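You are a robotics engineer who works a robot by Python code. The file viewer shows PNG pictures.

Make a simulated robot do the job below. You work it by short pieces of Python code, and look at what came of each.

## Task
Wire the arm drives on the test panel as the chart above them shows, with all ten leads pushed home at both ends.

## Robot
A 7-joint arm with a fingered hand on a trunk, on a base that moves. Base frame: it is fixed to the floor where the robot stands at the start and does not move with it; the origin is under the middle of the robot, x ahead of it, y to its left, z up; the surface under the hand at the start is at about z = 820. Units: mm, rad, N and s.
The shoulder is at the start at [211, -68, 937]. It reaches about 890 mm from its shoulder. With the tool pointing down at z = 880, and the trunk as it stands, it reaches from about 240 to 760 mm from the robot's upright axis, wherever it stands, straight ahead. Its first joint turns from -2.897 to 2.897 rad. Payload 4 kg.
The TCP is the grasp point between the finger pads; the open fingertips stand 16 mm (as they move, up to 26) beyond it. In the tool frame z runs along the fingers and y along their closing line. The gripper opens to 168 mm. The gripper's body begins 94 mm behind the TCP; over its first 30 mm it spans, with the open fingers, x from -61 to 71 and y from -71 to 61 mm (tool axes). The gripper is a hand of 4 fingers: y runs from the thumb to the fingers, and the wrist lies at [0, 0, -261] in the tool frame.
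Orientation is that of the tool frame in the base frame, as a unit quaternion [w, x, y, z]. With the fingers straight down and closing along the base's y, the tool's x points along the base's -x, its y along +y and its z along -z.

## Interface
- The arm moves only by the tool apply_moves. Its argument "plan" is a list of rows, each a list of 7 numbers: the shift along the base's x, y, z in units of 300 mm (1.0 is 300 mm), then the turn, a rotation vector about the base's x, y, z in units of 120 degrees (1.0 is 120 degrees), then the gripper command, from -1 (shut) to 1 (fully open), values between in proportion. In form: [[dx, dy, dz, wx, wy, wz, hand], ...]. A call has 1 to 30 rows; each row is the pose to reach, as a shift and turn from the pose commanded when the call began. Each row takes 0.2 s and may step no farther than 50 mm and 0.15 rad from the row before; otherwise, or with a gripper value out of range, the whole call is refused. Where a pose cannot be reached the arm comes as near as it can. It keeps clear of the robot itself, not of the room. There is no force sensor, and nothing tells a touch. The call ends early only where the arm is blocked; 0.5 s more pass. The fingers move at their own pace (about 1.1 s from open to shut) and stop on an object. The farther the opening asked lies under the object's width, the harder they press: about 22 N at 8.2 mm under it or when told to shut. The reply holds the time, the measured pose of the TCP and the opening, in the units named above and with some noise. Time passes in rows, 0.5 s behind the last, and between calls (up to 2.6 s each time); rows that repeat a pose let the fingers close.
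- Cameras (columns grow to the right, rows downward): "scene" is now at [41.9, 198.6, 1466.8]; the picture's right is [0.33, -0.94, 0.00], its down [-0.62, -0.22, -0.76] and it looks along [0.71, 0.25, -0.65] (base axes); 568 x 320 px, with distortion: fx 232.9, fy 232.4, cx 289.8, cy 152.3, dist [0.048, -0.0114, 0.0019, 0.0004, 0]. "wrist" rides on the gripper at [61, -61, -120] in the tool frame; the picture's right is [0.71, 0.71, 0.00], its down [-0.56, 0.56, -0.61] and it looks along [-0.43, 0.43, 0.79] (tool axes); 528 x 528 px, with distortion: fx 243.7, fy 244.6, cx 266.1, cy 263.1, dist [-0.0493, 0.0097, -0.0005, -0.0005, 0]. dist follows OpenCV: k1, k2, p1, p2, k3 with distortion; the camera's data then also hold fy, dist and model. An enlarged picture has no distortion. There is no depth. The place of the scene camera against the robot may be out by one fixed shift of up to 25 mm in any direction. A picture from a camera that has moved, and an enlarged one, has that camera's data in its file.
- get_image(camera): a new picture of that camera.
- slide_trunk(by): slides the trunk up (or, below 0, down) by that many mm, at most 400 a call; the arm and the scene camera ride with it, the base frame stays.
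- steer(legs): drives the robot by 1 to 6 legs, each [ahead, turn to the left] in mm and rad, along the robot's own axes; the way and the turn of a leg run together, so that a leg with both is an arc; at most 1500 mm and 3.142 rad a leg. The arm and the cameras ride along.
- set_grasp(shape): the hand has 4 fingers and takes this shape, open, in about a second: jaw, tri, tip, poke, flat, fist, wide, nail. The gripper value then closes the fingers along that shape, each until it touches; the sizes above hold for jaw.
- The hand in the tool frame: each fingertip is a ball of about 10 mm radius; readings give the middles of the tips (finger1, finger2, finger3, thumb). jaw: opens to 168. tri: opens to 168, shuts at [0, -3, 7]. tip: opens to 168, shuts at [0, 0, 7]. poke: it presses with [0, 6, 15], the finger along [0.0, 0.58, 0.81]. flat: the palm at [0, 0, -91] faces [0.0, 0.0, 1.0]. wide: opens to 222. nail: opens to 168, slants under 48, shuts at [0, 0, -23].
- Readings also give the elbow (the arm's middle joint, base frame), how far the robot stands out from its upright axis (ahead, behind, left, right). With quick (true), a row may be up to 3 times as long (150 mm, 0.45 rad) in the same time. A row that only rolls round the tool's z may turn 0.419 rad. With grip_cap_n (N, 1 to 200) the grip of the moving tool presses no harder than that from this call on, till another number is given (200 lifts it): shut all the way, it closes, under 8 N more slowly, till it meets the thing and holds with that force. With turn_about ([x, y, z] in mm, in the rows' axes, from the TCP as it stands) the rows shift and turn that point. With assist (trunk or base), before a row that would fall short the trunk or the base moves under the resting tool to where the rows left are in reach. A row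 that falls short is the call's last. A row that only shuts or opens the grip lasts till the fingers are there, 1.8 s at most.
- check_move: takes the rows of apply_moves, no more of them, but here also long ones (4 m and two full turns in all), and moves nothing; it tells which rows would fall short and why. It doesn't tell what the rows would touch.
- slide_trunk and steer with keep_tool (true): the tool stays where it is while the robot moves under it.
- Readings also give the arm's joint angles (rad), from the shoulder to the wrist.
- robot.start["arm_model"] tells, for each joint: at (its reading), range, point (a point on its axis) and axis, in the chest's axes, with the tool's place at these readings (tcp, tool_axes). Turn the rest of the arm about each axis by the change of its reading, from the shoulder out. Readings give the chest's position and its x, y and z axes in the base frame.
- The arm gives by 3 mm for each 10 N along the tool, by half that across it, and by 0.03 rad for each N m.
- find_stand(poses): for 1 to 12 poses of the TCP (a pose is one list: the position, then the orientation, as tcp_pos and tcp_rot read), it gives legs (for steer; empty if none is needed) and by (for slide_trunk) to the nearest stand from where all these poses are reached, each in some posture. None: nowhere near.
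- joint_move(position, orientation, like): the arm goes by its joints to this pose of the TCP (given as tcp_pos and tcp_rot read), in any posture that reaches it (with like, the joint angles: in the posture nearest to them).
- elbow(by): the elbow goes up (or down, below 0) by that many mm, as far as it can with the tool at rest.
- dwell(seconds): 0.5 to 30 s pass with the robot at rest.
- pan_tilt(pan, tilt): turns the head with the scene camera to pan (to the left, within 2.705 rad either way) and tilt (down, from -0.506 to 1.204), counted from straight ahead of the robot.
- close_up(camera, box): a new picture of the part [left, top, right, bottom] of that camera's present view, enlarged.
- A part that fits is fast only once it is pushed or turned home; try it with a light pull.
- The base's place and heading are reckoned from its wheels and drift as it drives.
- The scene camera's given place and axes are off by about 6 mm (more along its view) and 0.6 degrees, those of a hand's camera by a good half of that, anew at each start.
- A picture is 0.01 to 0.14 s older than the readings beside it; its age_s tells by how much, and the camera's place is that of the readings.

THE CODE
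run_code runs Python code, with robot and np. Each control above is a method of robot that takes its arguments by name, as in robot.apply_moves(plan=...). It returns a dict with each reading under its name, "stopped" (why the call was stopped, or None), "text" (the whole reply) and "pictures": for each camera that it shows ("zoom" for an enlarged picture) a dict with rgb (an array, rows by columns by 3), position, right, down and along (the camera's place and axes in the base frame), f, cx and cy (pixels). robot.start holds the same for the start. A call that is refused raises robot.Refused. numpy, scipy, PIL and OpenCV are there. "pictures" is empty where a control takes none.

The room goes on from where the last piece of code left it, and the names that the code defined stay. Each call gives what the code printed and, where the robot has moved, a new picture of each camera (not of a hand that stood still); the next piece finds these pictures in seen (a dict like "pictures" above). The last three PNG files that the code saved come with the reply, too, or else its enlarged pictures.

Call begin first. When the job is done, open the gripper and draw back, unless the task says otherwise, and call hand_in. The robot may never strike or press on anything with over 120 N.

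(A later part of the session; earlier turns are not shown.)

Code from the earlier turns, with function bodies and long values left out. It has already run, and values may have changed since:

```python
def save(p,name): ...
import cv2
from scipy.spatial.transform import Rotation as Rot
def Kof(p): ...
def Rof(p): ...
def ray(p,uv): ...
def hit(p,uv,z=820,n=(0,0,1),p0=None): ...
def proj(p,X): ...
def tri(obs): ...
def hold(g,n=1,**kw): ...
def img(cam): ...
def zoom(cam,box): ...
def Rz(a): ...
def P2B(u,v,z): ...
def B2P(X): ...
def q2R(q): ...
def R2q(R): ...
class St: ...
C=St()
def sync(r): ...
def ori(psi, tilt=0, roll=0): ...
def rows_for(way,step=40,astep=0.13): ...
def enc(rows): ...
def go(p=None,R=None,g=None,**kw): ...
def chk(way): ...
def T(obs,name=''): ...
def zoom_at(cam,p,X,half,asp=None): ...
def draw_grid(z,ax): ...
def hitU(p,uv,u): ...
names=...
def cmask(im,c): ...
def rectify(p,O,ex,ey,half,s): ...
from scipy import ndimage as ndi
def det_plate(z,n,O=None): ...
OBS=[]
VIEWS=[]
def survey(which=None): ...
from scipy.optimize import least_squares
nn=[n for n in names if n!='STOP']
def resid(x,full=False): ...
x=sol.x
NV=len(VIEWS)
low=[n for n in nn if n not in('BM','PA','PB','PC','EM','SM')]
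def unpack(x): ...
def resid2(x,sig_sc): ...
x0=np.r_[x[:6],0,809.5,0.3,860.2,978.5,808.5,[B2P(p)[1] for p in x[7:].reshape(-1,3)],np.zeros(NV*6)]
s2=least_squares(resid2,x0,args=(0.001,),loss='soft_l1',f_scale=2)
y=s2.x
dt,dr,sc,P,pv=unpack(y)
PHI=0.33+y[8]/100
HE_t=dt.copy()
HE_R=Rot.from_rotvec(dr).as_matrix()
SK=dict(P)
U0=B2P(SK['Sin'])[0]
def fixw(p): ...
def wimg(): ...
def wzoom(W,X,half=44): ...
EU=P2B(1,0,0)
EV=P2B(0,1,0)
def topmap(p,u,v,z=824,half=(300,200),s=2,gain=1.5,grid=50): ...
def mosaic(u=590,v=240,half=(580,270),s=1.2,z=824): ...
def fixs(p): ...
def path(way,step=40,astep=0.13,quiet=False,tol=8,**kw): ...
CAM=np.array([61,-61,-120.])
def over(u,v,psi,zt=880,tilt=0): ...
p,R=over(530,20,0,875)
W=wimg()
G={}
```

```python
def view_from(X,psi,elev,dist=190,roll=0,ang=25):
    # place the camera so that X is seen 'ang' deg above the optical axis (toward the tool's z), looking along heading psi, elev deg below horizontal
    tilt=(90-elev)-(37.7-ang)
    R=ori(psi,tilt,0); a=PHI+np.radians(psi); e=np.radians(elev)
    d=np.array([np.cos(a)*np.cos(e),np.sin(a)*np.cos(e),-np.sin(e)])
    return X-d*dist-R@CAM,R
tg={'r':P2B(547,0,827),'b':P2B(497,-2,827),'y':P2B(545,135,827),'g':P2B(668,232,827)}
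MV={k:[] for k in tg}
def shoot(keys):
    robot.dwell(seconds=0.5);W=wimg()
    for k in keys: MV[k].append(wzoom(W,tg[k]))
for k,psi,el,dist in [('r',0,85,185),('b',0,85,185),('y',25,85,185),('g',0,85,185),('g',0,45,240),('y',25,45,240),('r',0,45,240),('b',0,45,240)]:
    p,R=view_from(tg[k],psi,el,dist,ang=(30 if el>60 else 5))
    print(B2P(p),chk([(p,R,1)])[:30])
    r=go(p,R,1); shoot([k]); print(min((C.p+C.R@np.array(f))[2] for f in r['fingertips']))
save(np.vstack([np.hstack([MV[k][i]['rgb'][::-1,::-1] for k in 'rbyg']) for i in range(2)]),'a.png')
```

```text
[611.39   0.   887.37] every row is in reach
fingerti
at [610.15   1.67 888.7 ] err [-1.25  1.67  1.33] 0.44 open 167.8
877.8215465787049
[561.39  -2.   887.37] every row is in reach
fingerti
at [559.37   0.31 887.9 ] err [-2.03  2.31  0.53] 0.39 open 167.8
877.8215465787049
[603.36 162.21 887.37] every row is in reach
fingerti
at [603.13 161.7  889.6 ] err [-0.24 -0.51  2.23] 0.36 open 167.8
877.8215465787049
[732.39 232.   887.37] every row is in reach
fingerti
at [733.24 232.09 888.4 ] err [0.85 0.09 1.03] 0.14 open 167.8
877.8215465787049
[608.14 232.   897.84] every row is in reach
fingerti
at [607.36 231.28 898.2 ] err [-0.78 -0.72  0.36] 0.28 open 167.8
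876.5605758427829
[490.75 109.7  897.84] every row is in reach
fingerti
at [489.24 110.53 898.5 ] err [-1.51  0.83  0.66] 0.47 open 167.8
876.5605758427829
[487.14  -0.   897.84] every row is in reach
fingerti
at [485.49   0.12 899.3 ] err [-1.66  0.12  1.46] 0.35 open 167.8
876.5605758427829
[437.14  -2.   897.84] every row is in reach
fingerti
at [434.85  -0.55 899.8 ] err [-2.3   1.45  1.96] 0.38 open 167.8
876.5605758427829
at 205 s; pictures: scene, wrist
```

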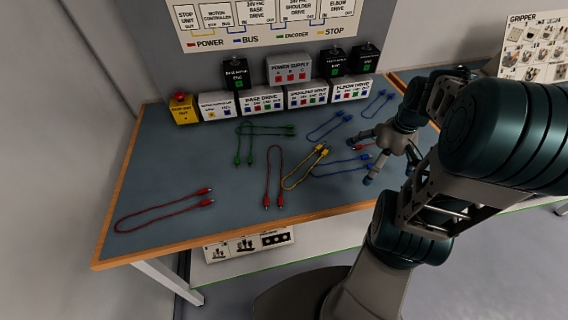

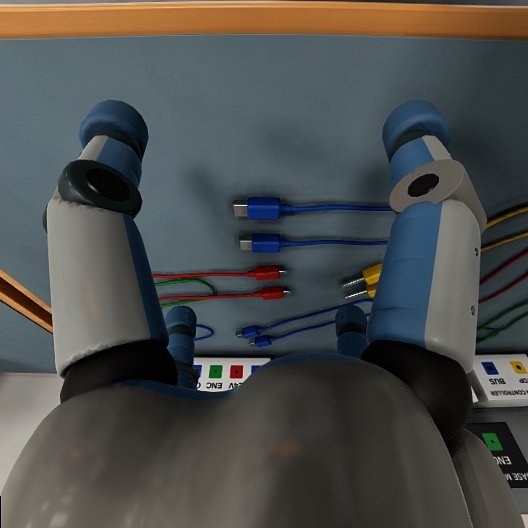

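View /workdir/runs/start0/a.png

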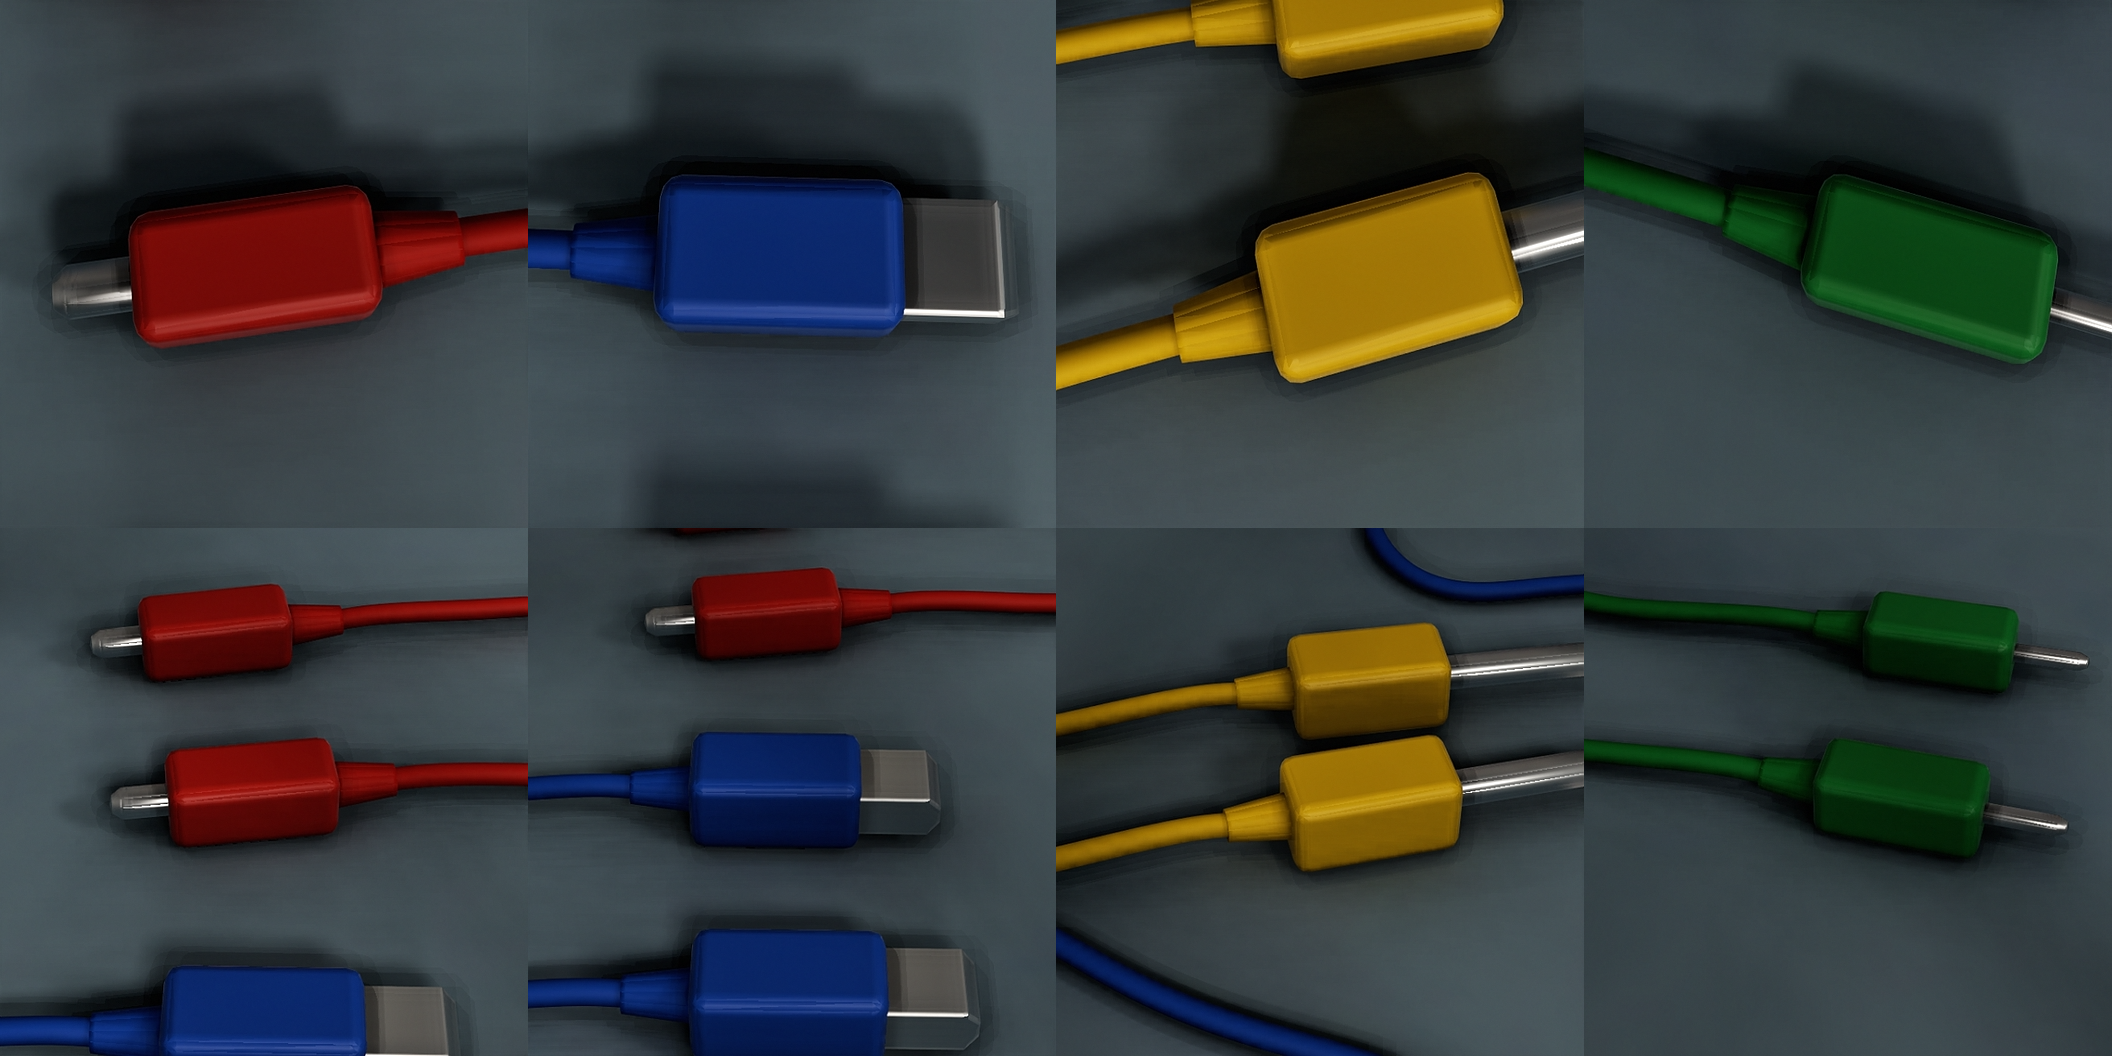

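```python
def contour_pts(m,near=None):
    m=ndi.binary_fill_holes(ndi.binary_opening(m,iterations=1))
    lab,k=ndi.label(m)
    if k==0: return np.zeros((0,2))
    if near is not None:
        d,idx=ndi.distance_transform_edt(lab==0,return_indices=True)
        yy=int(np.clip(near[1],0,m.shape[0]-1));xx=int(np.clip(near[0],0,m.shape[1]-1))
        m=lab==lab[idx[0][yy,xx],idx[1][yy,xx]]
    g=cv2.GaussianBlur(m.astype(np.float32),(0,0),1.0)
    cs,_=cv2.findContours(m.astype(np.uint8),cv2.RETR_EXTERNAL,cv2.CHAIN_APPROX_NONE)
    pts=np.vstack([c.reshape(-1,2) for c in cs]).astype(float)
    H,Wd=m.shape
    pts=pts[(pts[:,0]>2)&(pts[:,1]>2)&(pts[:,0]<Wd-3)&(pts[:,1]<H-3)]
    gy,gx=np.gradient(g);i=pts.astype(int);n=np.c_[gx[i[:,1],i[:,0]],gy[i[:,1],i[:,0]]];n/=np.linalg.norm(n,axis=1)[:,None]+1e-9
    return pts-0.5*n
def sd_poly(pts,poly):
    a=poly;b=np.roll(poly,-1,0);e=b-a
    w=pts[:,None]-a[None];t=np.clip((w*e).sum(2)/((e*e).sum(1)+1e-12),0,1)
    d=np.linalg.norm(w-t[...,None]*e,axis=2).min(1)
    cr=e[None,:,0]*w[...,1]-e[None,:,1]*w[...,0]
    ins=(cr>=0).all(1)|(cr<=0).all(1)
    return np.where(ins,-d,d)
SG=np.array([[a,b,c] for a in(-1,1) for b in(-1,1) for c in(-1,1)],float)
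def hull2(q): return q[cv2.convexHull(q.astype(np.float32),returnPoints=False).ravel()]
def local_n(p,uv,X):
    # coordinates (mm) on the plane through X square to the line of sight
    o=np.array(p['position']);w=X-o;D=np.linalg.norm(w);w=w/D
    e1=np.cross(np.array(p['down']),w);e1/=np.linalg.norm(e1);e2=np.cross(w,e1)
    def f(v): return np.c_[v@e1,v@e2]/(v@w)[:,None]*D
    return f,o
def box_sd(p,rays,c,R,dims,rc=2.0):
    f,o=local_n(p,None,c)
    cor=c+(SG*(np.array(dims)/2-rc))@R.T
    return sd_poly(f(rays),hull2(f(cor-o)))-rc
def plugR(psi,pitch=0,roll=0):
    return Rz(PHI+np.radians(psi))@Rot.from_rotvec([0,-np.radians(pitch),0]).as_matrix()@Rot.from_rotvec([np.radians(roll),0,0]).as_matrix()
FIT={}
for k,psi in [('r',96),('b',-90),('y',-62),('g',-103)]:
    data=[]
    for p in MV[k]:
        pts=contour_pts(cmask(p['rgb'],k),proj(p,tg[k]))[::3]; data.append((p,ray(p,pts)))
    def f(x): return np.concatenate([box_sd(p,ra,P2B(*x[:3]),plugR(x[3]),x[4:7],x[7]) for p,ra in data])
    x=np.r_[B2P(tg[k]),psi,27,15,15,2]
    for fs in [2,0.6,0.2]:
        s=least_squares(f,x,loss='cauchy',f_scale=fs);x=s.x
    print(k,x,'table',x[2]-x[6]/2,(np.abs(s.fun)<0.3).mean());FIT[k]=x
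ims=[]
for k in 'rbyg':
    x=FIT[k];R=plugR(x[3]);c=P2B(*x[:3])
    row=[]
    for p in MV[k]:
        w=c-p['position'];ey=np.cross(w,R[:,0]);ey/=np.linalg.norm(ey)
        im=rectify(p,c,R[:,0],ey,(42,14),8); im=np.clip(im*1.6,0,255).astype(np.uint8)
        for t in range(-40,41,2): cv2.line(im,(int((t+42)*8),0),(int((t+42)*8),20 if t%10==0 else 8),(255,255,255),1)
        row.append(im)
    ims.append(np.hstack(row))
save(np.vstack(ims),'a.png')
```

```text
r [549.45 -11.84 828.97 104.69  52.59  11.09 -34.    -8.63] table 845.9713877433536 0.23679727427597955
b [494.03   4.21 831.78 -91.04   0.49 -17.23 -24.94 -57.88] table 844.2519629502352 0.5170648464163823
y [533.83 139.41 823.61 -46.62  64.64  12.17   9.29   1.63] table 818.9609510519102 0.2647482014388489
g [ 671.76  234.7   825.56 -105.3    49.93    6.77   -0.04  -12.7 ] table 825.584057701083 0.4708994708994709
at 205 s; pictures: a.png
```

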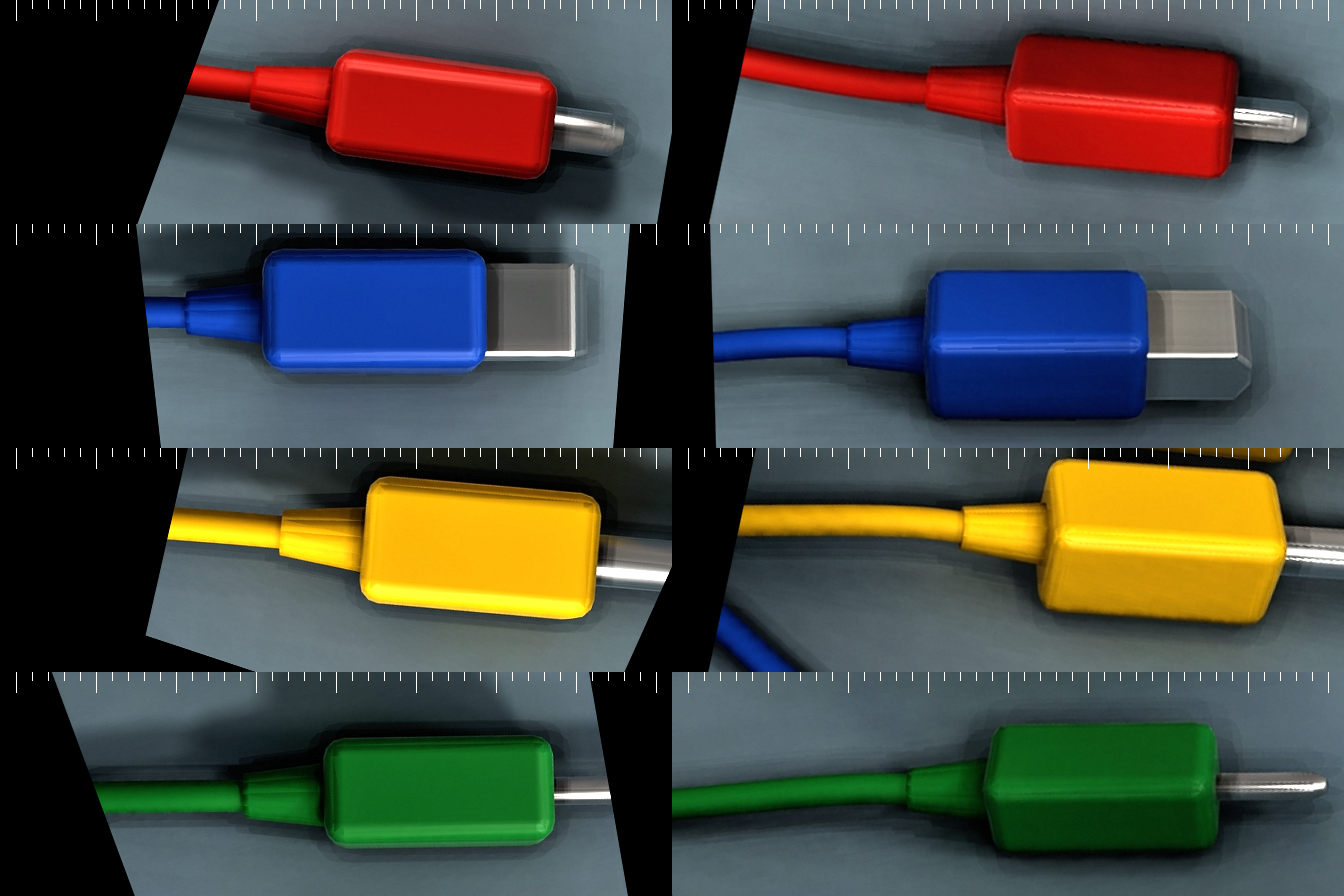

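```python
def body_pts(p,k,X,rad=4.8):
    m=ndi.binary_fill_holes(ndi.binary_opening(cmask(p['rgb'],k),iterations=1))
    sc=p['f']/((X-p['position'])@p['along'])
    core=ndi.distance_transform_edt(m)>rad*sc
    lab,n=ndi.label(core)
    if n==0: return None,None
    cs=np.array(ndi.center_of_mass(core,lab,range(1,n+1)))[:,::-1]; near=proj(p,X)
    i=np.argmin(np.linalg.norm(cs-near,axis=1)); dd=ndi.distance_transform_edt(lab!=i+1)
    pts=contour_pts(m&(dd<(rad+2.5)*sc),cs[i]); ii=np.round(pts).astype(int)
    return pts[dd[ii[:,1],ii[:,0]]<(rad+1.4)*sc],cs[i]
for k,psi in [('r',96),('b',-90),('y',-52),('g',-103)]:
    data=[];cs=[]
    for p in MV[k]:
        pts,c0=body_pts(p,k,tg[k]); data.append((p,ray(p,pts[::3])));cs.append((p,c0))
    X,e=tri(cs)
    def f(x): return np.concatenate([box_sd(p,ra,P2B(*x[:3])+(x[8]*plugR(x[3])[:,0] if i else 0),plugR(x[3]),x[4:7],x[7]) for i,(p,ra) in enumerate(data)])
    x=np.r_[B2P(X),psi,27,15,15,2,0]
    for fs in [0.6,0.2]:
        s=least_squares(f,x,loss='cauchy',f_scale=fs);x=s.x
    print(k,x,'table',x[2]-x[6]/2,(np.abs(s.fun)<0.3).mean());FIT[k]=x
ims=[]
for k in 'rbyg':
    x=FIT[k];R=plugR(x[3]);c=P2B(*x[:3])
    row=[]
    for p in MV[k]:
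        w=c-p['position'];ey=np.cross(w,R[:,0]);ey/=np.linalg.norm(ey)
        im=rectify(p,c,R[:,0],ey,(42,14),8); im=np.clip(im*1.6,0,255).astype(np.uint8)
        for t in range(-40,41,2): cv2.line(im,(int((t+42)*8),0),(int((t+42)*8),20 if t%10==0 else 8),(255,255,255),1)
        row.append(im)
    ims.append(np.hstack(row))
save(np.vstack(ims),'a.png')
```

```text
r [546.38   0.97 827.68  97.04  27.95  12.86  12.87   2.69   0.92] table 821.2463696748475 0.95
b [497.69  -0.67 826.74 -91.08  28.07  14.27  14.9    2.4   -1.28] table 819.2939965599764 0.9462102689486552
y [546.84 127.54 825.77 -51.67  28.43  15.12  15.19   2.84   0.81] table 818.1742008992248 0.9512195121951219
g [ 667.19  222.63  826.54 -104.45   28.05   12.99   12.02    2.58   -0.52] table 820.5297897047503 0.9090909090909091
at 205 s; pictures: a.png
```

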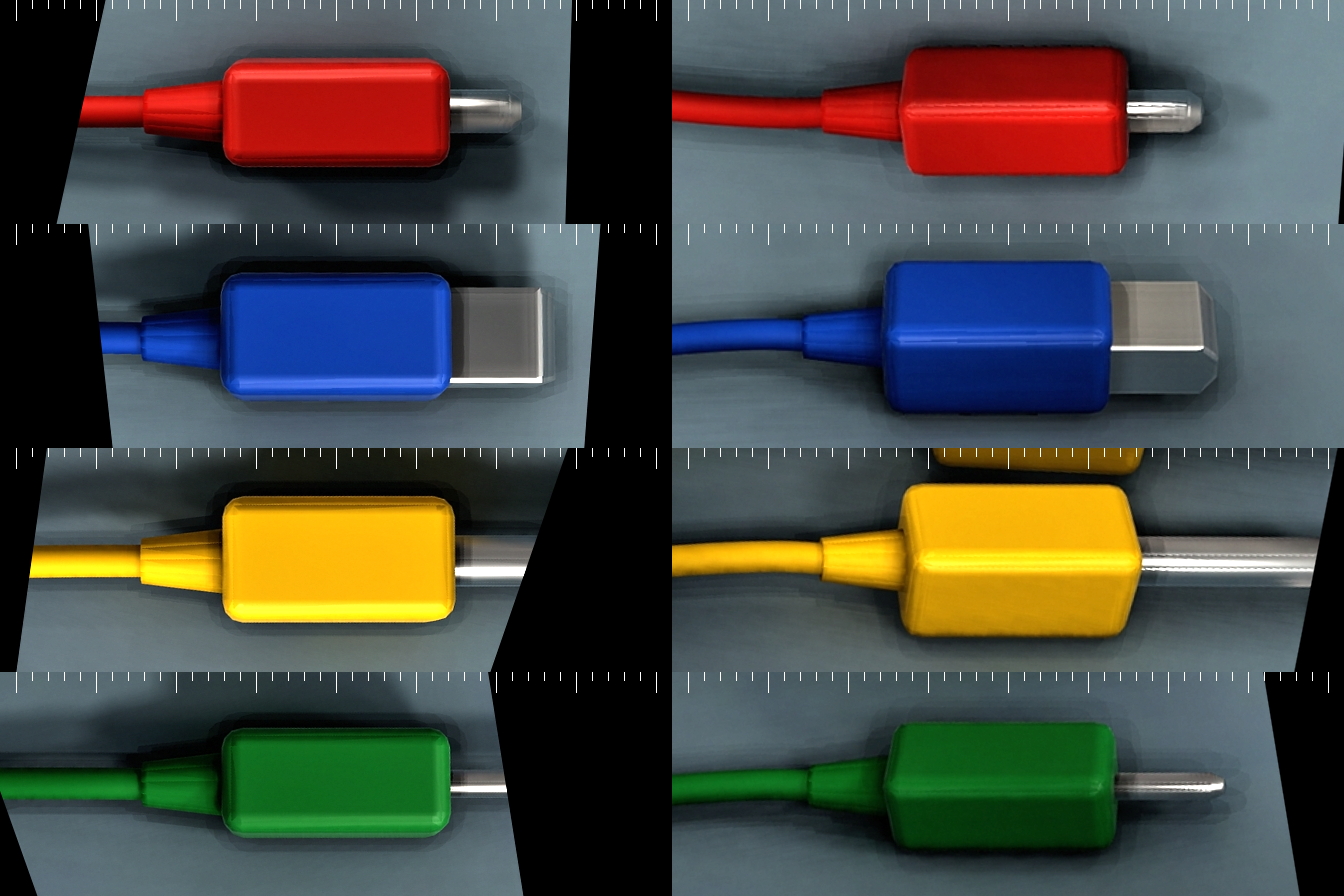

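```python
DIM={'r':(28,13,13),'g':(28,13,13),'b':(28,14.5,15),'y':(28,15,15)}
PIN={'r':(9.5,5.5),'g':(14,3.5),'b':(13,11),'y':(30,6.3)}
ZT=820.
DD=np.array([-1,1,0])/np.sqrt(2); LL=np.array([1,1,0])/np.sqrt(2); ZZ=np.array([0,0,1.])
def G(o): return float(np.clip(2*o/168-1,-1,1))
def hand_spheres(g):
    r=(g+1)*42+10;b=np.array([46,-97.]);t=np.array([r,7.]);D=np.linalg.norm(t-b);l1,l2=55,61.6
    a=(l1*l1-l2*l2+D*D)/(2*D);h=np.sqrt(max(l1*l1-a*a,0));e=(t-b)/D;k=b+a*e+h*np.array([e[1],-e[0]])
    S=[]
    for dx,dy in[(1,0),(0,1),(-1,0),(0,-1)]:
        for nm,q,rad in[('tip',t,10),('cap',t+0.3*(k-t),12.5),('knuckle',k,13),('prox',(k+b)/2,12),('base',b,13)]:
            S.append((nm,q[0]*dx,q[0]*dy,q[1],rad))
    S+=[('palm',0,0,-115,48),('wr',0,0,-180,34),('wr2',0,0,-261,55),('cam',66,-66,-130,22)]
    return [s[0] for s in S],np.array([s[1:4] for s in S],float),np.array([s[4] for s in S],float)
def clearance(p,R,g):
    nm,X,rad=hand_spheres(g);Q=B2P(p+X@R.T)
    dt=Q[:,2]-ZT-rad
    dp=np.minimum(np.hypot(np.maximum(U0-Q[:,0],0),np.maximum(Q[:,2]-1070,0)),878-Q[:,0])-rad
    dw=865-Q[:,1]-rad
    i,j=dt.argmin(),dp.argmin();return (round(dt[i],1),nm[i]),(round(dp[j],1),nm[j]),dw.min()
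_path=path
def path(way,step=40,astep=0.13,mt=8,mp=8,**kw):
    gp=C.g
    for p,R,g in rows_for(way,15,0.1):
        for gg in (g,gp):
            t,pn,w=clearance(p,R,gg)
            if t[0]<mt or pn[0]<mp or w<30: raise RuntimeError('clearance %s %s %s at %s'%(t,pn,w,B2P(p)))
        gp=g
    return _path(way,step,astep,**kw)
def fit_table(k,u,v,psi,W=None,ret=False):
    W=W or wimg(); zc=ZT+DIM[k][2]/2; X=P2B(u,v,zc)
    z=wzoom(W,X); pts,c0=body_pts(z,k,X)
    X1=hit(z,c0,zc)
    if np.linalg.norm(X1-X)>6: z=wzoom(W,X1); pts,c0=body_pts(z,k,X1); X1=hit(z,c0,zc)
    ra=ray(z,pts[::3])
    def f(x): return box_sd(z,ra,P2B(x[0],x[1],zc),plugR(x[2]),DIM[k],2.6)
    best=None
    for dpsi in(0,-25,25):
        x=np.r_[B2P(X1)[:2],psi+dpsi]
        for fs in[1,0.3]: s=least_squares(f,x,loss='cauchy',f_scale=fs);x=s.x
        if best is None or s.cost<best.cost: best=s
    x=best.x;print('plug',k,x,'inl %.2f'%(np.abs(best.fun)<0.5).mean())
    C.dbg=draw_plug(z,k,P2B(x[0],x[1],zc),plugR(x[2]))
    return x
def draw_plug(z,k,c,R,im=None):
    im=np.clip(z['rgb']*1.5,0,255).astype(np.uint8) if im is None else im
    q=proj(z,c+(SG*np.array(DIM[k])/2)@R.T)
    for i in range(8):
        for j in range(i):
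            if np.abs(SG[i]-SG[j]).sum()==2: cv2.line(im,tuple(np.round(q[i]*16).astype(int).tolist()),tuple(np.round(q[j]*16).astype(int).tolist()),(255,255,255),1,cv2.LINE_AA,4)
    t=proj(z,c+R[:,0]*(14+PIN[k][0]));cv2.circle(im,tuple(np.round(t).astype(int).tolist()),3,(255,0,255),-1)
    return im
def grasp_pose(k,x,back=5,h=0,tilt=0):
    a=DIM[k][1]/2+10;R=ori(x[2],tilt)
    pin=P2B(x[0],x[1],ZT+10+h)-plugR(x[2])[:,0]*(14-back)
    return pin-R@(a*DD+6.5*ZZ),R
x=np.array([485,545,-82.])
p,R=grasp_pose('r',x,h=25)
way=[(P2B(480,200,950),ori(-20,5),G(42)),(p+[0,0,60],R,None),(p,R,None)]
print(chk(way)); path(way); robot.dwell(seconds=0.5)
x=fit_table('r',*x); save(C.dbg,'a.png')
```

```text
every row is in reach
fingertips at the last pose, as now bent (base frame): [[294.0, 785.0, 855.0], [355.0, 668.0, 855.0], [237.0, 607.0, 857.0], [177.0, 725.0, 856.0]]
at [479.45 572.81 862.5 ] err [-2.    2.56  1.  ] 0.44 open 41.8
plug r [481.46 538.24 -81.  ] inl 0.82
at 210 s; pictures: scene, wrist, a.png
```

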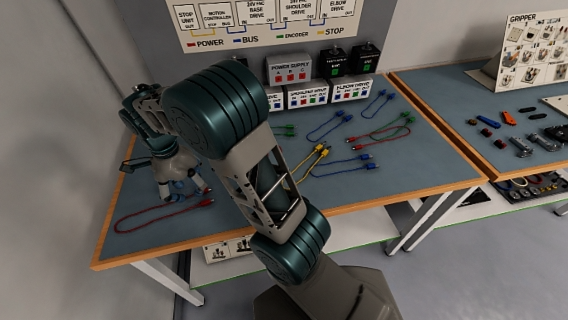

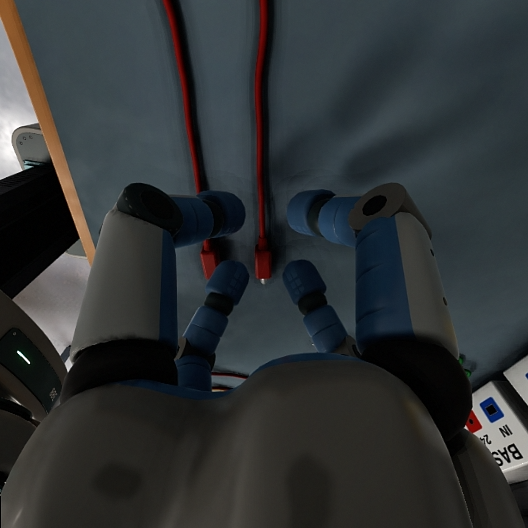

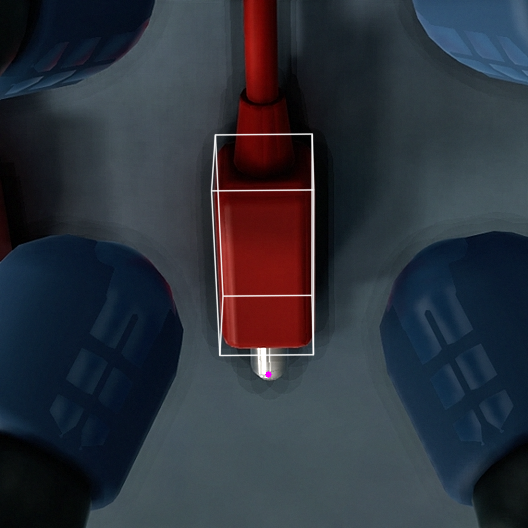

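```python
def meas(): 
    r=robot.dwell(seconds=0.5); C.last=r; return np.array(r['tcp_pos']),q2R(r['tcp_rot'])
def gox(p,R,g=None,n=2,thr=0.9,**kw):
    go(p,R,g,quiet=True,**kw)
    for i in range(n):
        m=np.array(C.last['tcp_pos']); e=p-m
        if np.linalg.norm(e)<thr: break
        go(C.p+e*0.8,R,quiet=True,**kw)
    print('gox err',B2P(np.array(C.last['tcp_pos'])-p),'cmd off',B2P(C.p-p))
p,R=grasp_pose('r',x,h=6); gox(p,R,mt=0); robot.dwell(seconds=0.5)
x=fit_table('r',*x)
p,R=grasp_pose('r',x,h=6); m=np.array(C.last['tcp_pos'])
go(C.p+(p-m)-[0,0,5.5],R,mt=-3); robot.dwell(seconds=0.5)
x=fit_table('r',*x); save(C.dbg,'a.png')
def tips_dlz(r): return np.array([[t@DD,t@LL,t[2]] for t in np.array(r['fingertips'])])
print(tips_dlz(C.last)); print(B2P(grasp_pose('r',x)[0]))
```

```text
gox err [ 0.37 -1.28  0.1 ] cmd off [ 1.23 -1.72 -0.32]
plug r [481.25 537.71 -80.81] inl 0.51
at [477.21 564.27 838.6 ] err [-0.82  1.83  2.02] 0.14 open 41.8
plug r [481.06 537.61 -82.11] inl 0.46
[[-21.92  21.5    6.6 ]
 [ 21.07  21.07   7.  ]
 [ 21.07 -21.07   7.7 ]
 [-21.07 -21.21   5.6 ]]
[477.56 562.87 836.5 ]
at 213 s; pictures: scene, wrist, a.png
```

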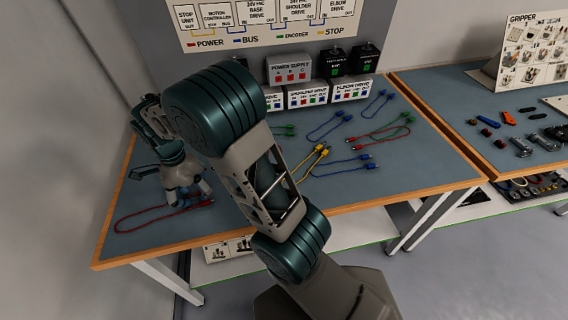

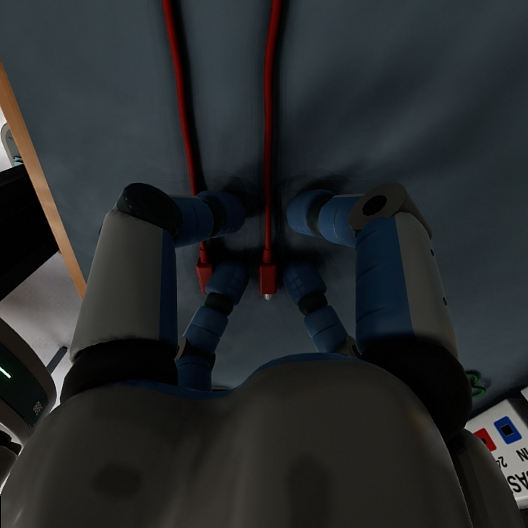

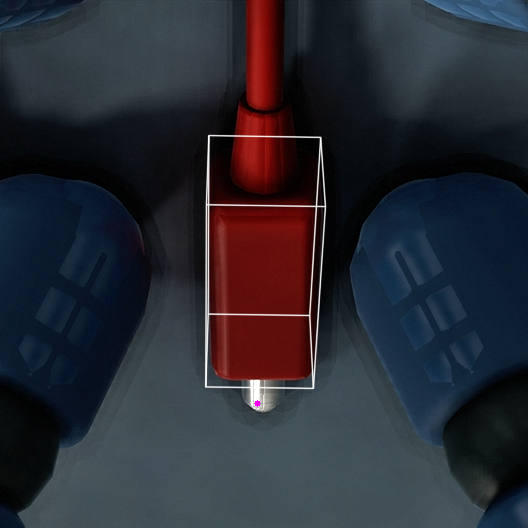

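```python
ims=[]
def handzoom(box=(200,190,330,320)):
    z=fixw(zoom('wrist',box)); return z
def br(z,g=1.8): return np.clip((z['rgb']/255.)**0.75*255*g/1.4,0,255).astype(np.uint8)
go(C.p+[0,0,0.8],mt=-3)
for o in [30,24,18]:
    r=go(g=G(o),mt=-3); r=robot.dwell(seconds=0.5); print(r['opening'],tips_dlz(r).round(1).tolist(),B2P(r['tcp_pos']))
    ims.append(br(handzoom()))
save(np.hstack(ims),'a.png')
```

```text
at [476.77 564.22 838.4 ] err [-1.26  1.77  1.02] 0.16 open 42.5
at [476.71 564.34 838.8 ] err [-1.32  1.9   1.42] 0.26 open 30.0
30.9 [[-16.8, 16.5, 5.8], [18.5, 18.2, 7.4], [18.7, -18.4, 7.1], [-17.7, -17.5, 7.1]] [476.86 564.18 838.7 ]
at [476.86 564.18 838.2 ] err [-1.17  1.74  0.82] 0.35 open 23.7
24.8 [[-16.2, 15.6, 7.1], [16.2, 15.6, 6.9], [16.3, -15.4, 6.7], [-15.3, -15.8, 5.9]] [476.8  564.31 838.6 ]
at [476.86 564.18 838.2 ] err [-1.17  1.74  0.82] 0.35 open 21.0
18.6 [[-7.1, 7.4, 2.8], [13.6, 13.6, 7.0], [13.4, -12.8, 7.2], [-9.0, -9.8, 4.1]] [476.89 564.28 838.3 ]
at 219 s; pictures: scene, wrist, a.png
```

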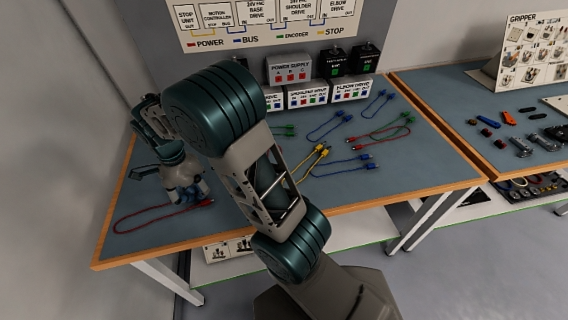

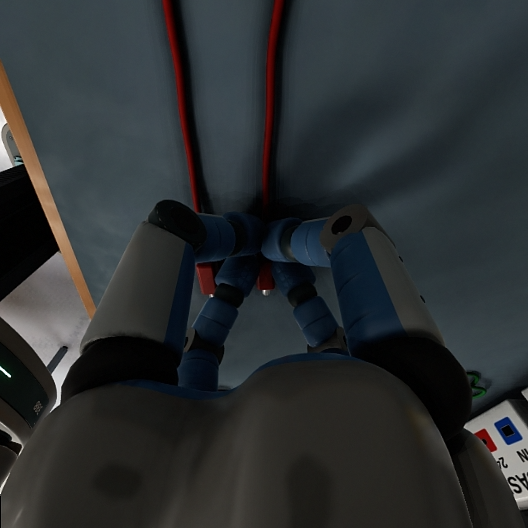

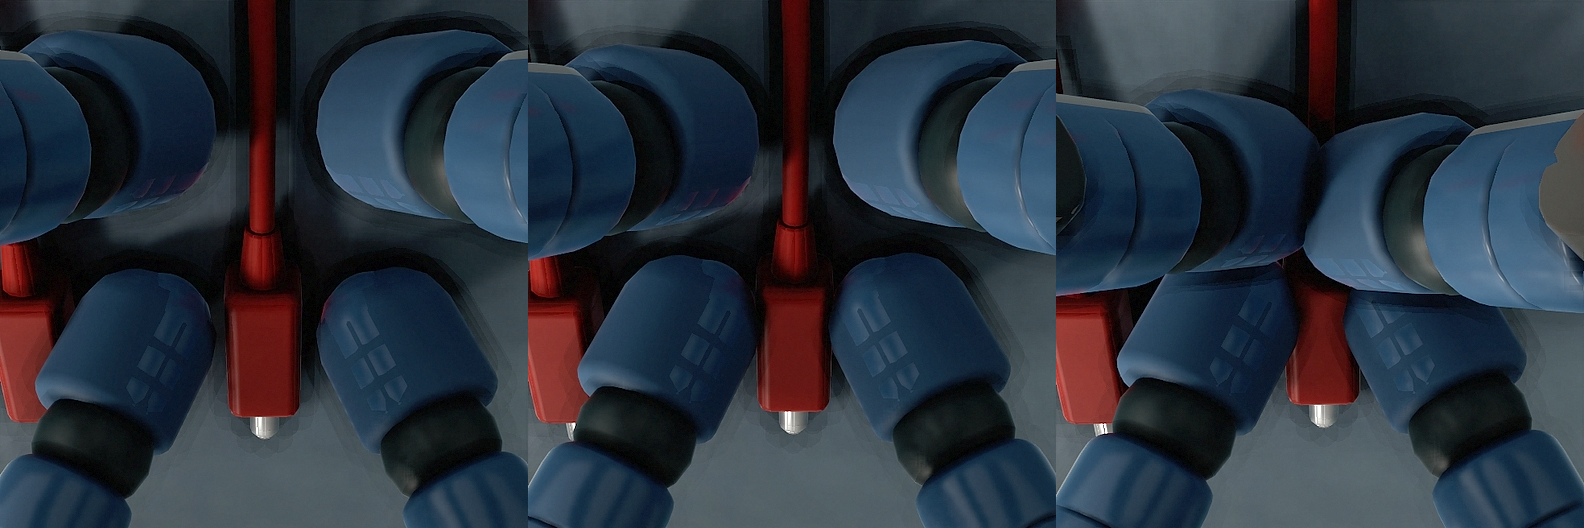

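```python
z0=handzoom((220,230,310,320))
go(C.p+[0,0,30],step=8,mt=-3); z1=handzoom((220,230,310,320))
r=go(C.p+[0,0,60],step=20); robot.dwell(seconds=0.5); z2=handzoom((220,230,310,320)); print(tips_dlz(r).round(1).tolist())
save(np.hstack([br(z) for z in(z0,z1,z2)]),'a.png')
S=img('scene'); save(br(zoom_at('scene',S,C.p,27),1.6),'b.png')
```

```text
at [476.53 563.24 868.7 ] err [-1.5   0.79  1.32] 0.27 open 17.5
at [477.49 561.42 928.  ] err [-0.54 -1.02  0.62] 0.27 open 17.5
[[-14.3, 12.9, 6.6], [13.4, 13.5, 6.6], [13.4, -13.9, 7.4], [-12.7, -13.0, 6.6]]
at 222 s; pictures: scene, wrist, a.png, b.png
```

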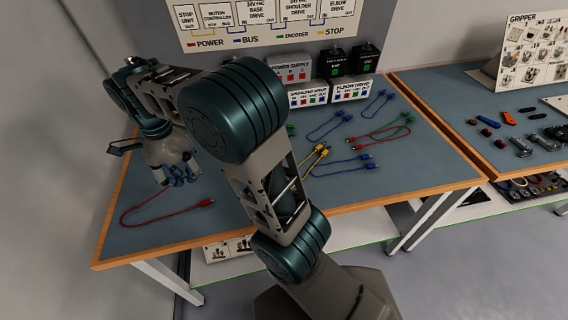

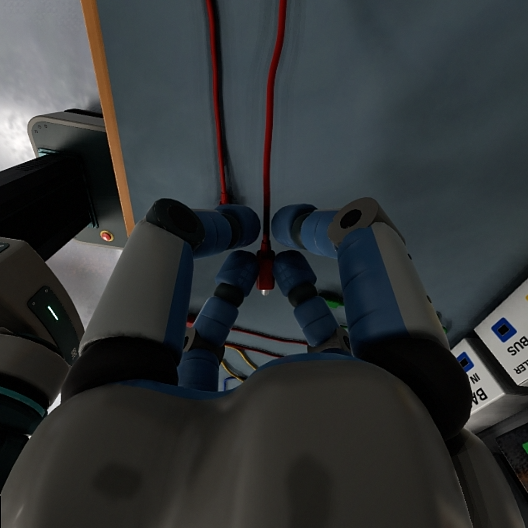

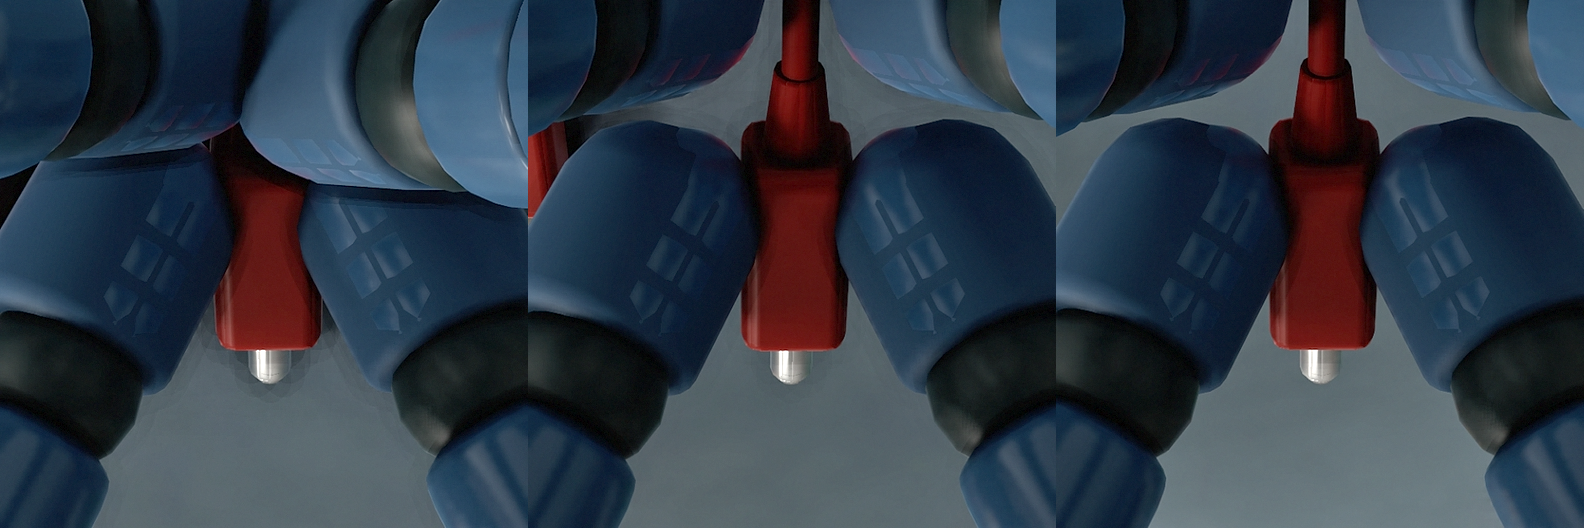

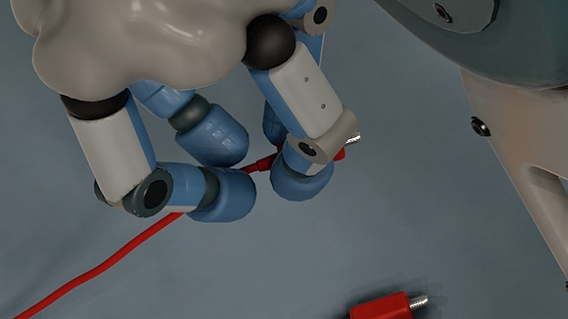

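```python
go(C.p-[0,0,78],step=20,mt=3)
ims=[br(handzoom((220,230,310,320)))]
for o in [14,9]:
    r=go(g=G(o),mt=3); r=robot.dwell(seconds=1); print(r['opening'],tips_dlz(r).round(1).tolist(),B2P(r['tcp_pos']))
    ims.append(br(handzoom((220,230,310,320))))
print(r['text'])
save(np.hstack(ims),'a.png')
```

```text
at [476.61 562.26 851.5 ] err [-1.42 -0.19  2.12] 0.35 open 17.0
at [476.58 562.16 851.  ] err [-1.45 -0.28  1.62] 0.35 open 16.7
16.3 [[-8.1, 7.6, 2.5], [13.6, 13.8, 7.4], [12.9, -13.2, 6.9], [-8.7, -8.7, 4.2]] [476.58 562.16 851.  ]
at [476.58 562.16 851.  ] err [-1.45 -0.28  1.62] 0.35 open 15.0
15.6 [[-3.7, 4.1, 0.9], [12.9, 13.1, 7.2], [12.6, -12.6, 7.3], [-6.9, -5.9, 2.0]] [476.58 562.16 851.  ]
time: 226.9
tcp_pos: [265.0, 687.7, 851.0]
tcp_rot: [0.0, 0.801, 0.598, -0.003]
opening: 15.6
shape: jaw
fingertips: [[5.5, 0.3, 0.9], [0.1, 18.4, 7.2], [-17.8, 0.0, 7.3], [0.7, -9.0, 2.0]]
joint angles: [-0.634, -0.108, 0.286, 1.943, -0.003, 0.915, 1.342]
elbow: [143.3, 470.6, 1258.8]
trunk travel left (down, up): [-501.0, 89.0]
robot x, y, heading: [-68.6, 221.6, 0.303]
stands out: [519.0, 261.0, 454.0, 267.0]
chest position: [-66.0, 226.9, 1016.7]
chest axes: [[0.9527, 0.3038, 0.0], [-0.3038, 0.9527, -0.0002], [0.0, 0.0002, 1.0]]
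head pan, tilt: [-0.201, 0.852]
at 227 s; pictures: scene, wrist, a.png
```

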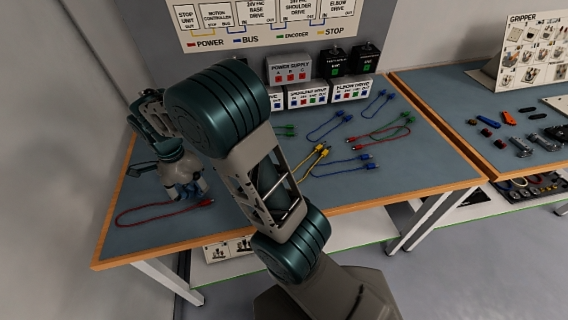

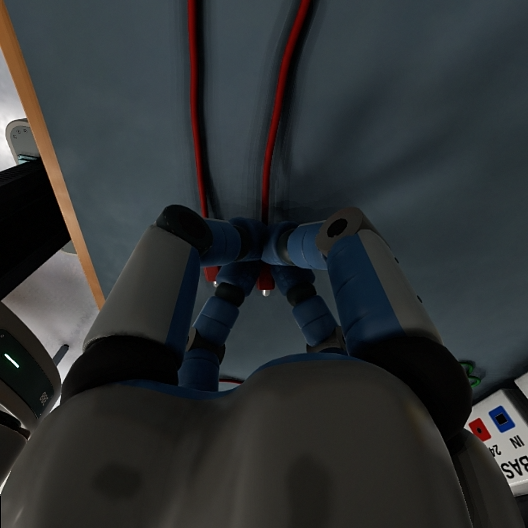

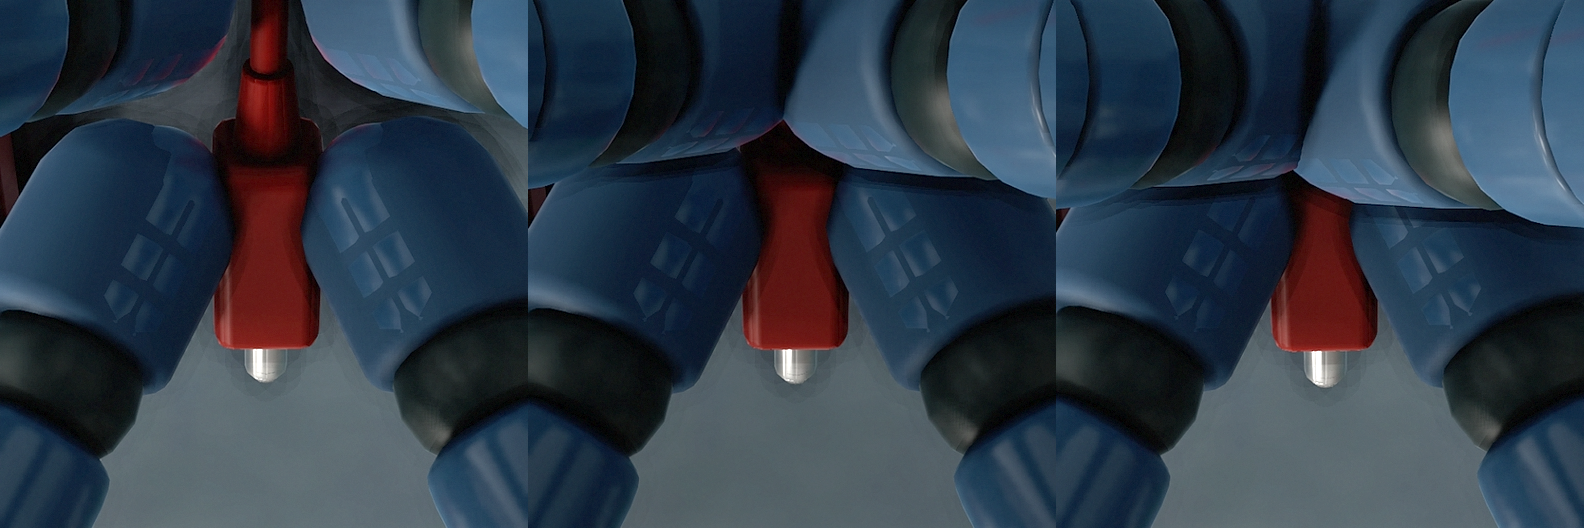

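```python
def cmask(im,c):
    f=im.astype(float)+1; R,G_,B=f[...,0],f[...,1],f[...,2]
    if c=='r': return (R>1.8*G_)&(R>1.8*B)&(R>10)
    if c=='g': return (G_>1.6*R)&(G_>1.3*B)&(G_>10)
    if c=='b': return (B>1.9*G_)&(B>2.5*R)&(B>16)
    if c=='y': return (R>2.5*B)&(G_>1.8*B)&(G_>0.5*R)&(R>20)
# nominal camera in the tool frame
CR0=np.array([[1,1,0]/np.sqrt(2),[-0.5589,0.5589,-0.6126],[-0.4332,0.4332,0.7904]]).T
rr=robot.dwell(seconds=0.5); Wn=img('wrist'); Rt=q2R(rr['tcp_rot'])
print(Rt.T@Rof(Wn), Rt.T@(Wn['position']-np.array(rr['tcp_pos'])))
CR0=np.mean([ (Rot.from_matrix(CR0).as_matrix()) ],0); CT0=np.array([61.2,-61.2,-120.3])
print(Rt.T@Rof(Wn)-CR0)
DLZ=np.array([DD,LL,ZZ]).T
def tool_of(p):
    R=Rof(p)@HE_R.T; pos=np.array(p['position'])-R@HE_t; Rt=R@CR0.T; return pos-Rt@CT0,Rt
print(tool_of(fixw(Wn))[0],rr['tcp_pos'])
r=go(g=G(18),mt=3); r=go(C.p+[0,0,30],mt=3); print(tips_dlz(r).round(1).tolist())
def in_tool(p):
    t,Rt=tool_of(p);q=dict(p);q['position']=Rt.T@(p['position']-t)
    for a in('right','down','along'): q[a]=Rt.T@p[a]
    return q
def handR(yaw,pitch,roll=0):
    B=np.array([DD,np.cross(-ZZ,DD),-ZZ]).T
    return B@Rot.from_euler('ZYX',[yaw,-pitch,roll],degrees=True).as_matrix()
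zt=in_tool(z0); 
def fit_hand0(k,zt,zc):
    X=22*DD+zc*ZZ; pts,c0=body_pts(zt,k,X+6*DD,rad=4.2); ra=ray(zt,pts[::2])
    def f(x): return box_sd(zt,ra,x[0]*DD+x[1]*LL+zc*ZZ,handR(x[2],0),DIM[k],2.6)
    x=np.array([23.,0,0])
    for fs in[1,0.3,0.15]: s=least_squares(f,x,loss='cauchy',f_scale=fs);x=s.x
    print(x,(np.abs(s.fun)<0.3).mean()); return x[0]*DD+x[1]*LL+zc*ZZ,handR(x[2],0)
print('tcp z at pick',tool_of(z0)[0])
zt=in_tool(handzoom((220,230,310,320)))
c,Rp=fit_hand0('r',zt,11.9); save(draw_plug(zt,'r',c,Rp),'a.png')
```

```text
[[ 0.71 -0.56 -0.43]
 [ 0.71  0.56  0.43]
 [-0.   -0.61  0.79]] [  60.29  -62.17 -119.27]
[[-0. -0. -0.]
 [ 0. -0.  0.]
 [-0. -0. -0.]]
[263.9  686.93 850.12] [265.0, 687.7, 851.0]
at [476.58 562.16 851.  ] err [-1.45 -0.28  1.62] 0.35 open 17.9
at [476.39 561.91 880.4 ] err [-1.64 -0.53  1.02] 0.35 open 17.6
[[-13.2, 12.1, 7.5], [14.1, 14.5, 7.6], [14.3, -13.2, 7.5], [-12.4, -12.7, 6.4]]
tcp z at pick [264.19 688.14 837.45]
[22.7  -1.54  5.03] 0.344
at 229 s; pictures: scene, wrist, a.png
```

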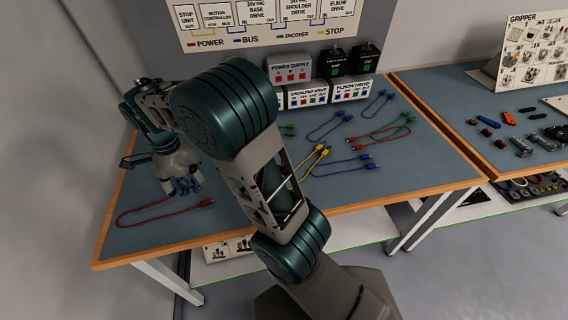

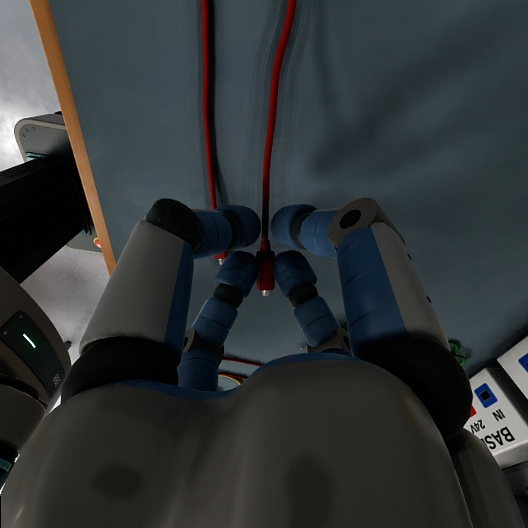

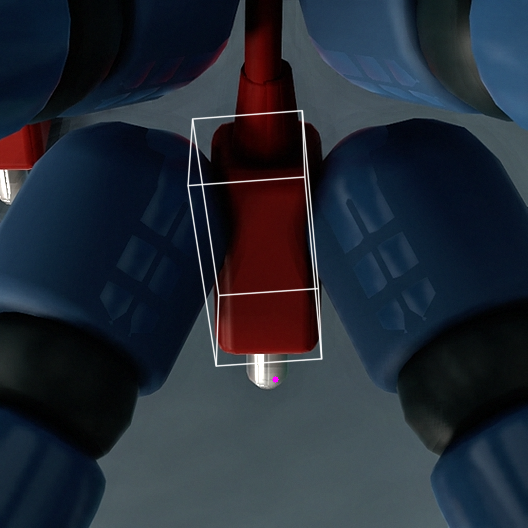

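```python
CT0=np.array([61,-61,-120.])
ANG=np.linspace(0,2*np.pi,12,endpoint=False); CIRC=np.c_[0*ANG,np.cos(ANG),np.sin(ANG)]
RELIEF=np.vstack([CIRC*4.0+[-14,0,0],CIRC*2.95+[-24,0,0]])
def plug_sd(p,rays,k,c,R,ref=None):
    f,o=local_n(p,None,c if ref is None else ref);q=f(rays);rc=2.6
    cor=c+(SG*(np.array(DIM[k])/2-rc))@R.T
    s=np.linalg.norm((c if ref is None else ref)-o)/np.linalg.norm(c-o)
    return np.minimum(sd_poly(q,hull2(f(cor-o)))-rc*s,sd_poly(q,hull2(f(c+RELIEF@R.T-o))))
def finger_clear(zt,rays,tips):
    # distance (mm) by which rays miss the fingertip capsules
    o=zt['position'];out=np.full(len(rays),99.)
    for t in np.array(tips,float):
        e=np.array([t[0],t[1],0]);e/=np.linalg.norm(e);ax=0.6*e-0.8*ZZ
        for s,rad in[(-1.5,9.3),(2,10),(6,11),(12,12),(18,12.5),(28,10),(40,10)]:
            out=np.minimum(out,np.linalg.norm(np.cross(t+s*ax-o,rays),axis=1)-rad)
    return out
def sym_tips(r):
    T=tips_dlz(r);f=np.abs(T[1:3]).mean(0);b=np.abs(T[[0,3]]).mean(0);af=f[:2].mean();ab=b[:2].mean()
    return [DLZ@np.array(x) for x in[(-ab,ab,b[2]),(af,af,f[2]),(af,-af,f[2]),(-ab,-ab,b[2])]]
def hand_pose(x): return DLZ@np.array(x[:3]),handR(*x[3:6])
def fit_hand(k,zt,x0,sig,tips,verbose=True):
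    x=np.array(x0,float);c,R=hand_pose(x)
    pts=contour_pts(cmask(zt['rgb'],k),proj(zt,c+6*R[:,0]+6*R[:,2]))[::2];ra=ray(zt,pts)
    ra=ra[finger_clear(zt,ra,tips)>0.7];ra=ra[np.abs(plug_sd(zt,ra,k,c,R))<5]
    for fs in[1,0.4,0.15]:
        def f(x):
            c_,R_=hand_pose(x);e=plug_sd(zt,ra,k,c_,R_,c)
            return np.r_[np.sign(e)*fs*np.sqrt(np.log1p((e/fs)**2))/0.5,(x-x0)/sig]
        s=least_squares(f,x,diff_step=None,x_scale=np.array([1,1,1,3,3,3.]));x=s.x
    c,R=hand_pose(x);e=plug_sd(zt,ra,k,c,R)
    im=draw_plug(zt,k,c,R)
    for q,ee in zip(proj(zt,zt['position']+ra*100),e): cv2.circle(im,(int(round(q[0])),int(round(q[1]))),1,(0,255,0) if abs(ee)<0.3 else (255,255,0),-1)
    draw_pin(zt,k,c,R,im);C.dbg=im
    if verbose: print('hand',x,'n',len(e),'inl %.2f'%(np.abs(e)<0.3).mean(),'tip',(c+R[:,0]*(14+PIN[k][0]))@DLZ)
    return x
def pin_pts(k):
    L,D=PIN[k]
    if k=='b': sq=np.array([[0,a*6,b*5] for a in(-1,1) for b in(-1,1)],float);return np.vstack([sq+[14,0,0],sq+[14+L-1.5,0,0],sq-np.sign(sq)*1.2+[14+L,0,0]])
    return np.vstack([CIRC*D/2+[14,0,0],CIRC*D/2+[14+L-1.5,0,0],CIRC*(D/2-1)+[14+L,0,0]])
def draw_pin(z,k,c,R,im):
    q=hull2(proj(z,c+pin_pts(k)@R.T)); cv2.polylines(im,[np.round(q*16).astype(np.int32)],True,(255,0,255),1,cv2.LINE_AA,4)
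zt=in_tool(handzoom((220,230,310,320)));tips=sym_tips(C.last)
xh=fit_hand('r',zt,[22.7,0,11.3,0,0,0],np.array([3,2,0.3,5,0.5,2]),tips);a=C.dbg
xh2=fit_hand('r',zt,[22.7,0,11.3,0,0,0],np.array([5,2,5,5,10,2]),tips);save(np.hstack([a,C.dbg]),'a.png')
```

```text
hand [22.12 -1.12 11.37  2.66 -0.03 -0.7 ] n 155 inl 0.45 tip [45.6  -0.03 11.38]
hand [27.22 -1.03 15.54  2.72 -7.47 -0.9 ] n 155 inl 0.57 tip [50.49  0.07 18.59]
at 229 s; pictures: a.png
```

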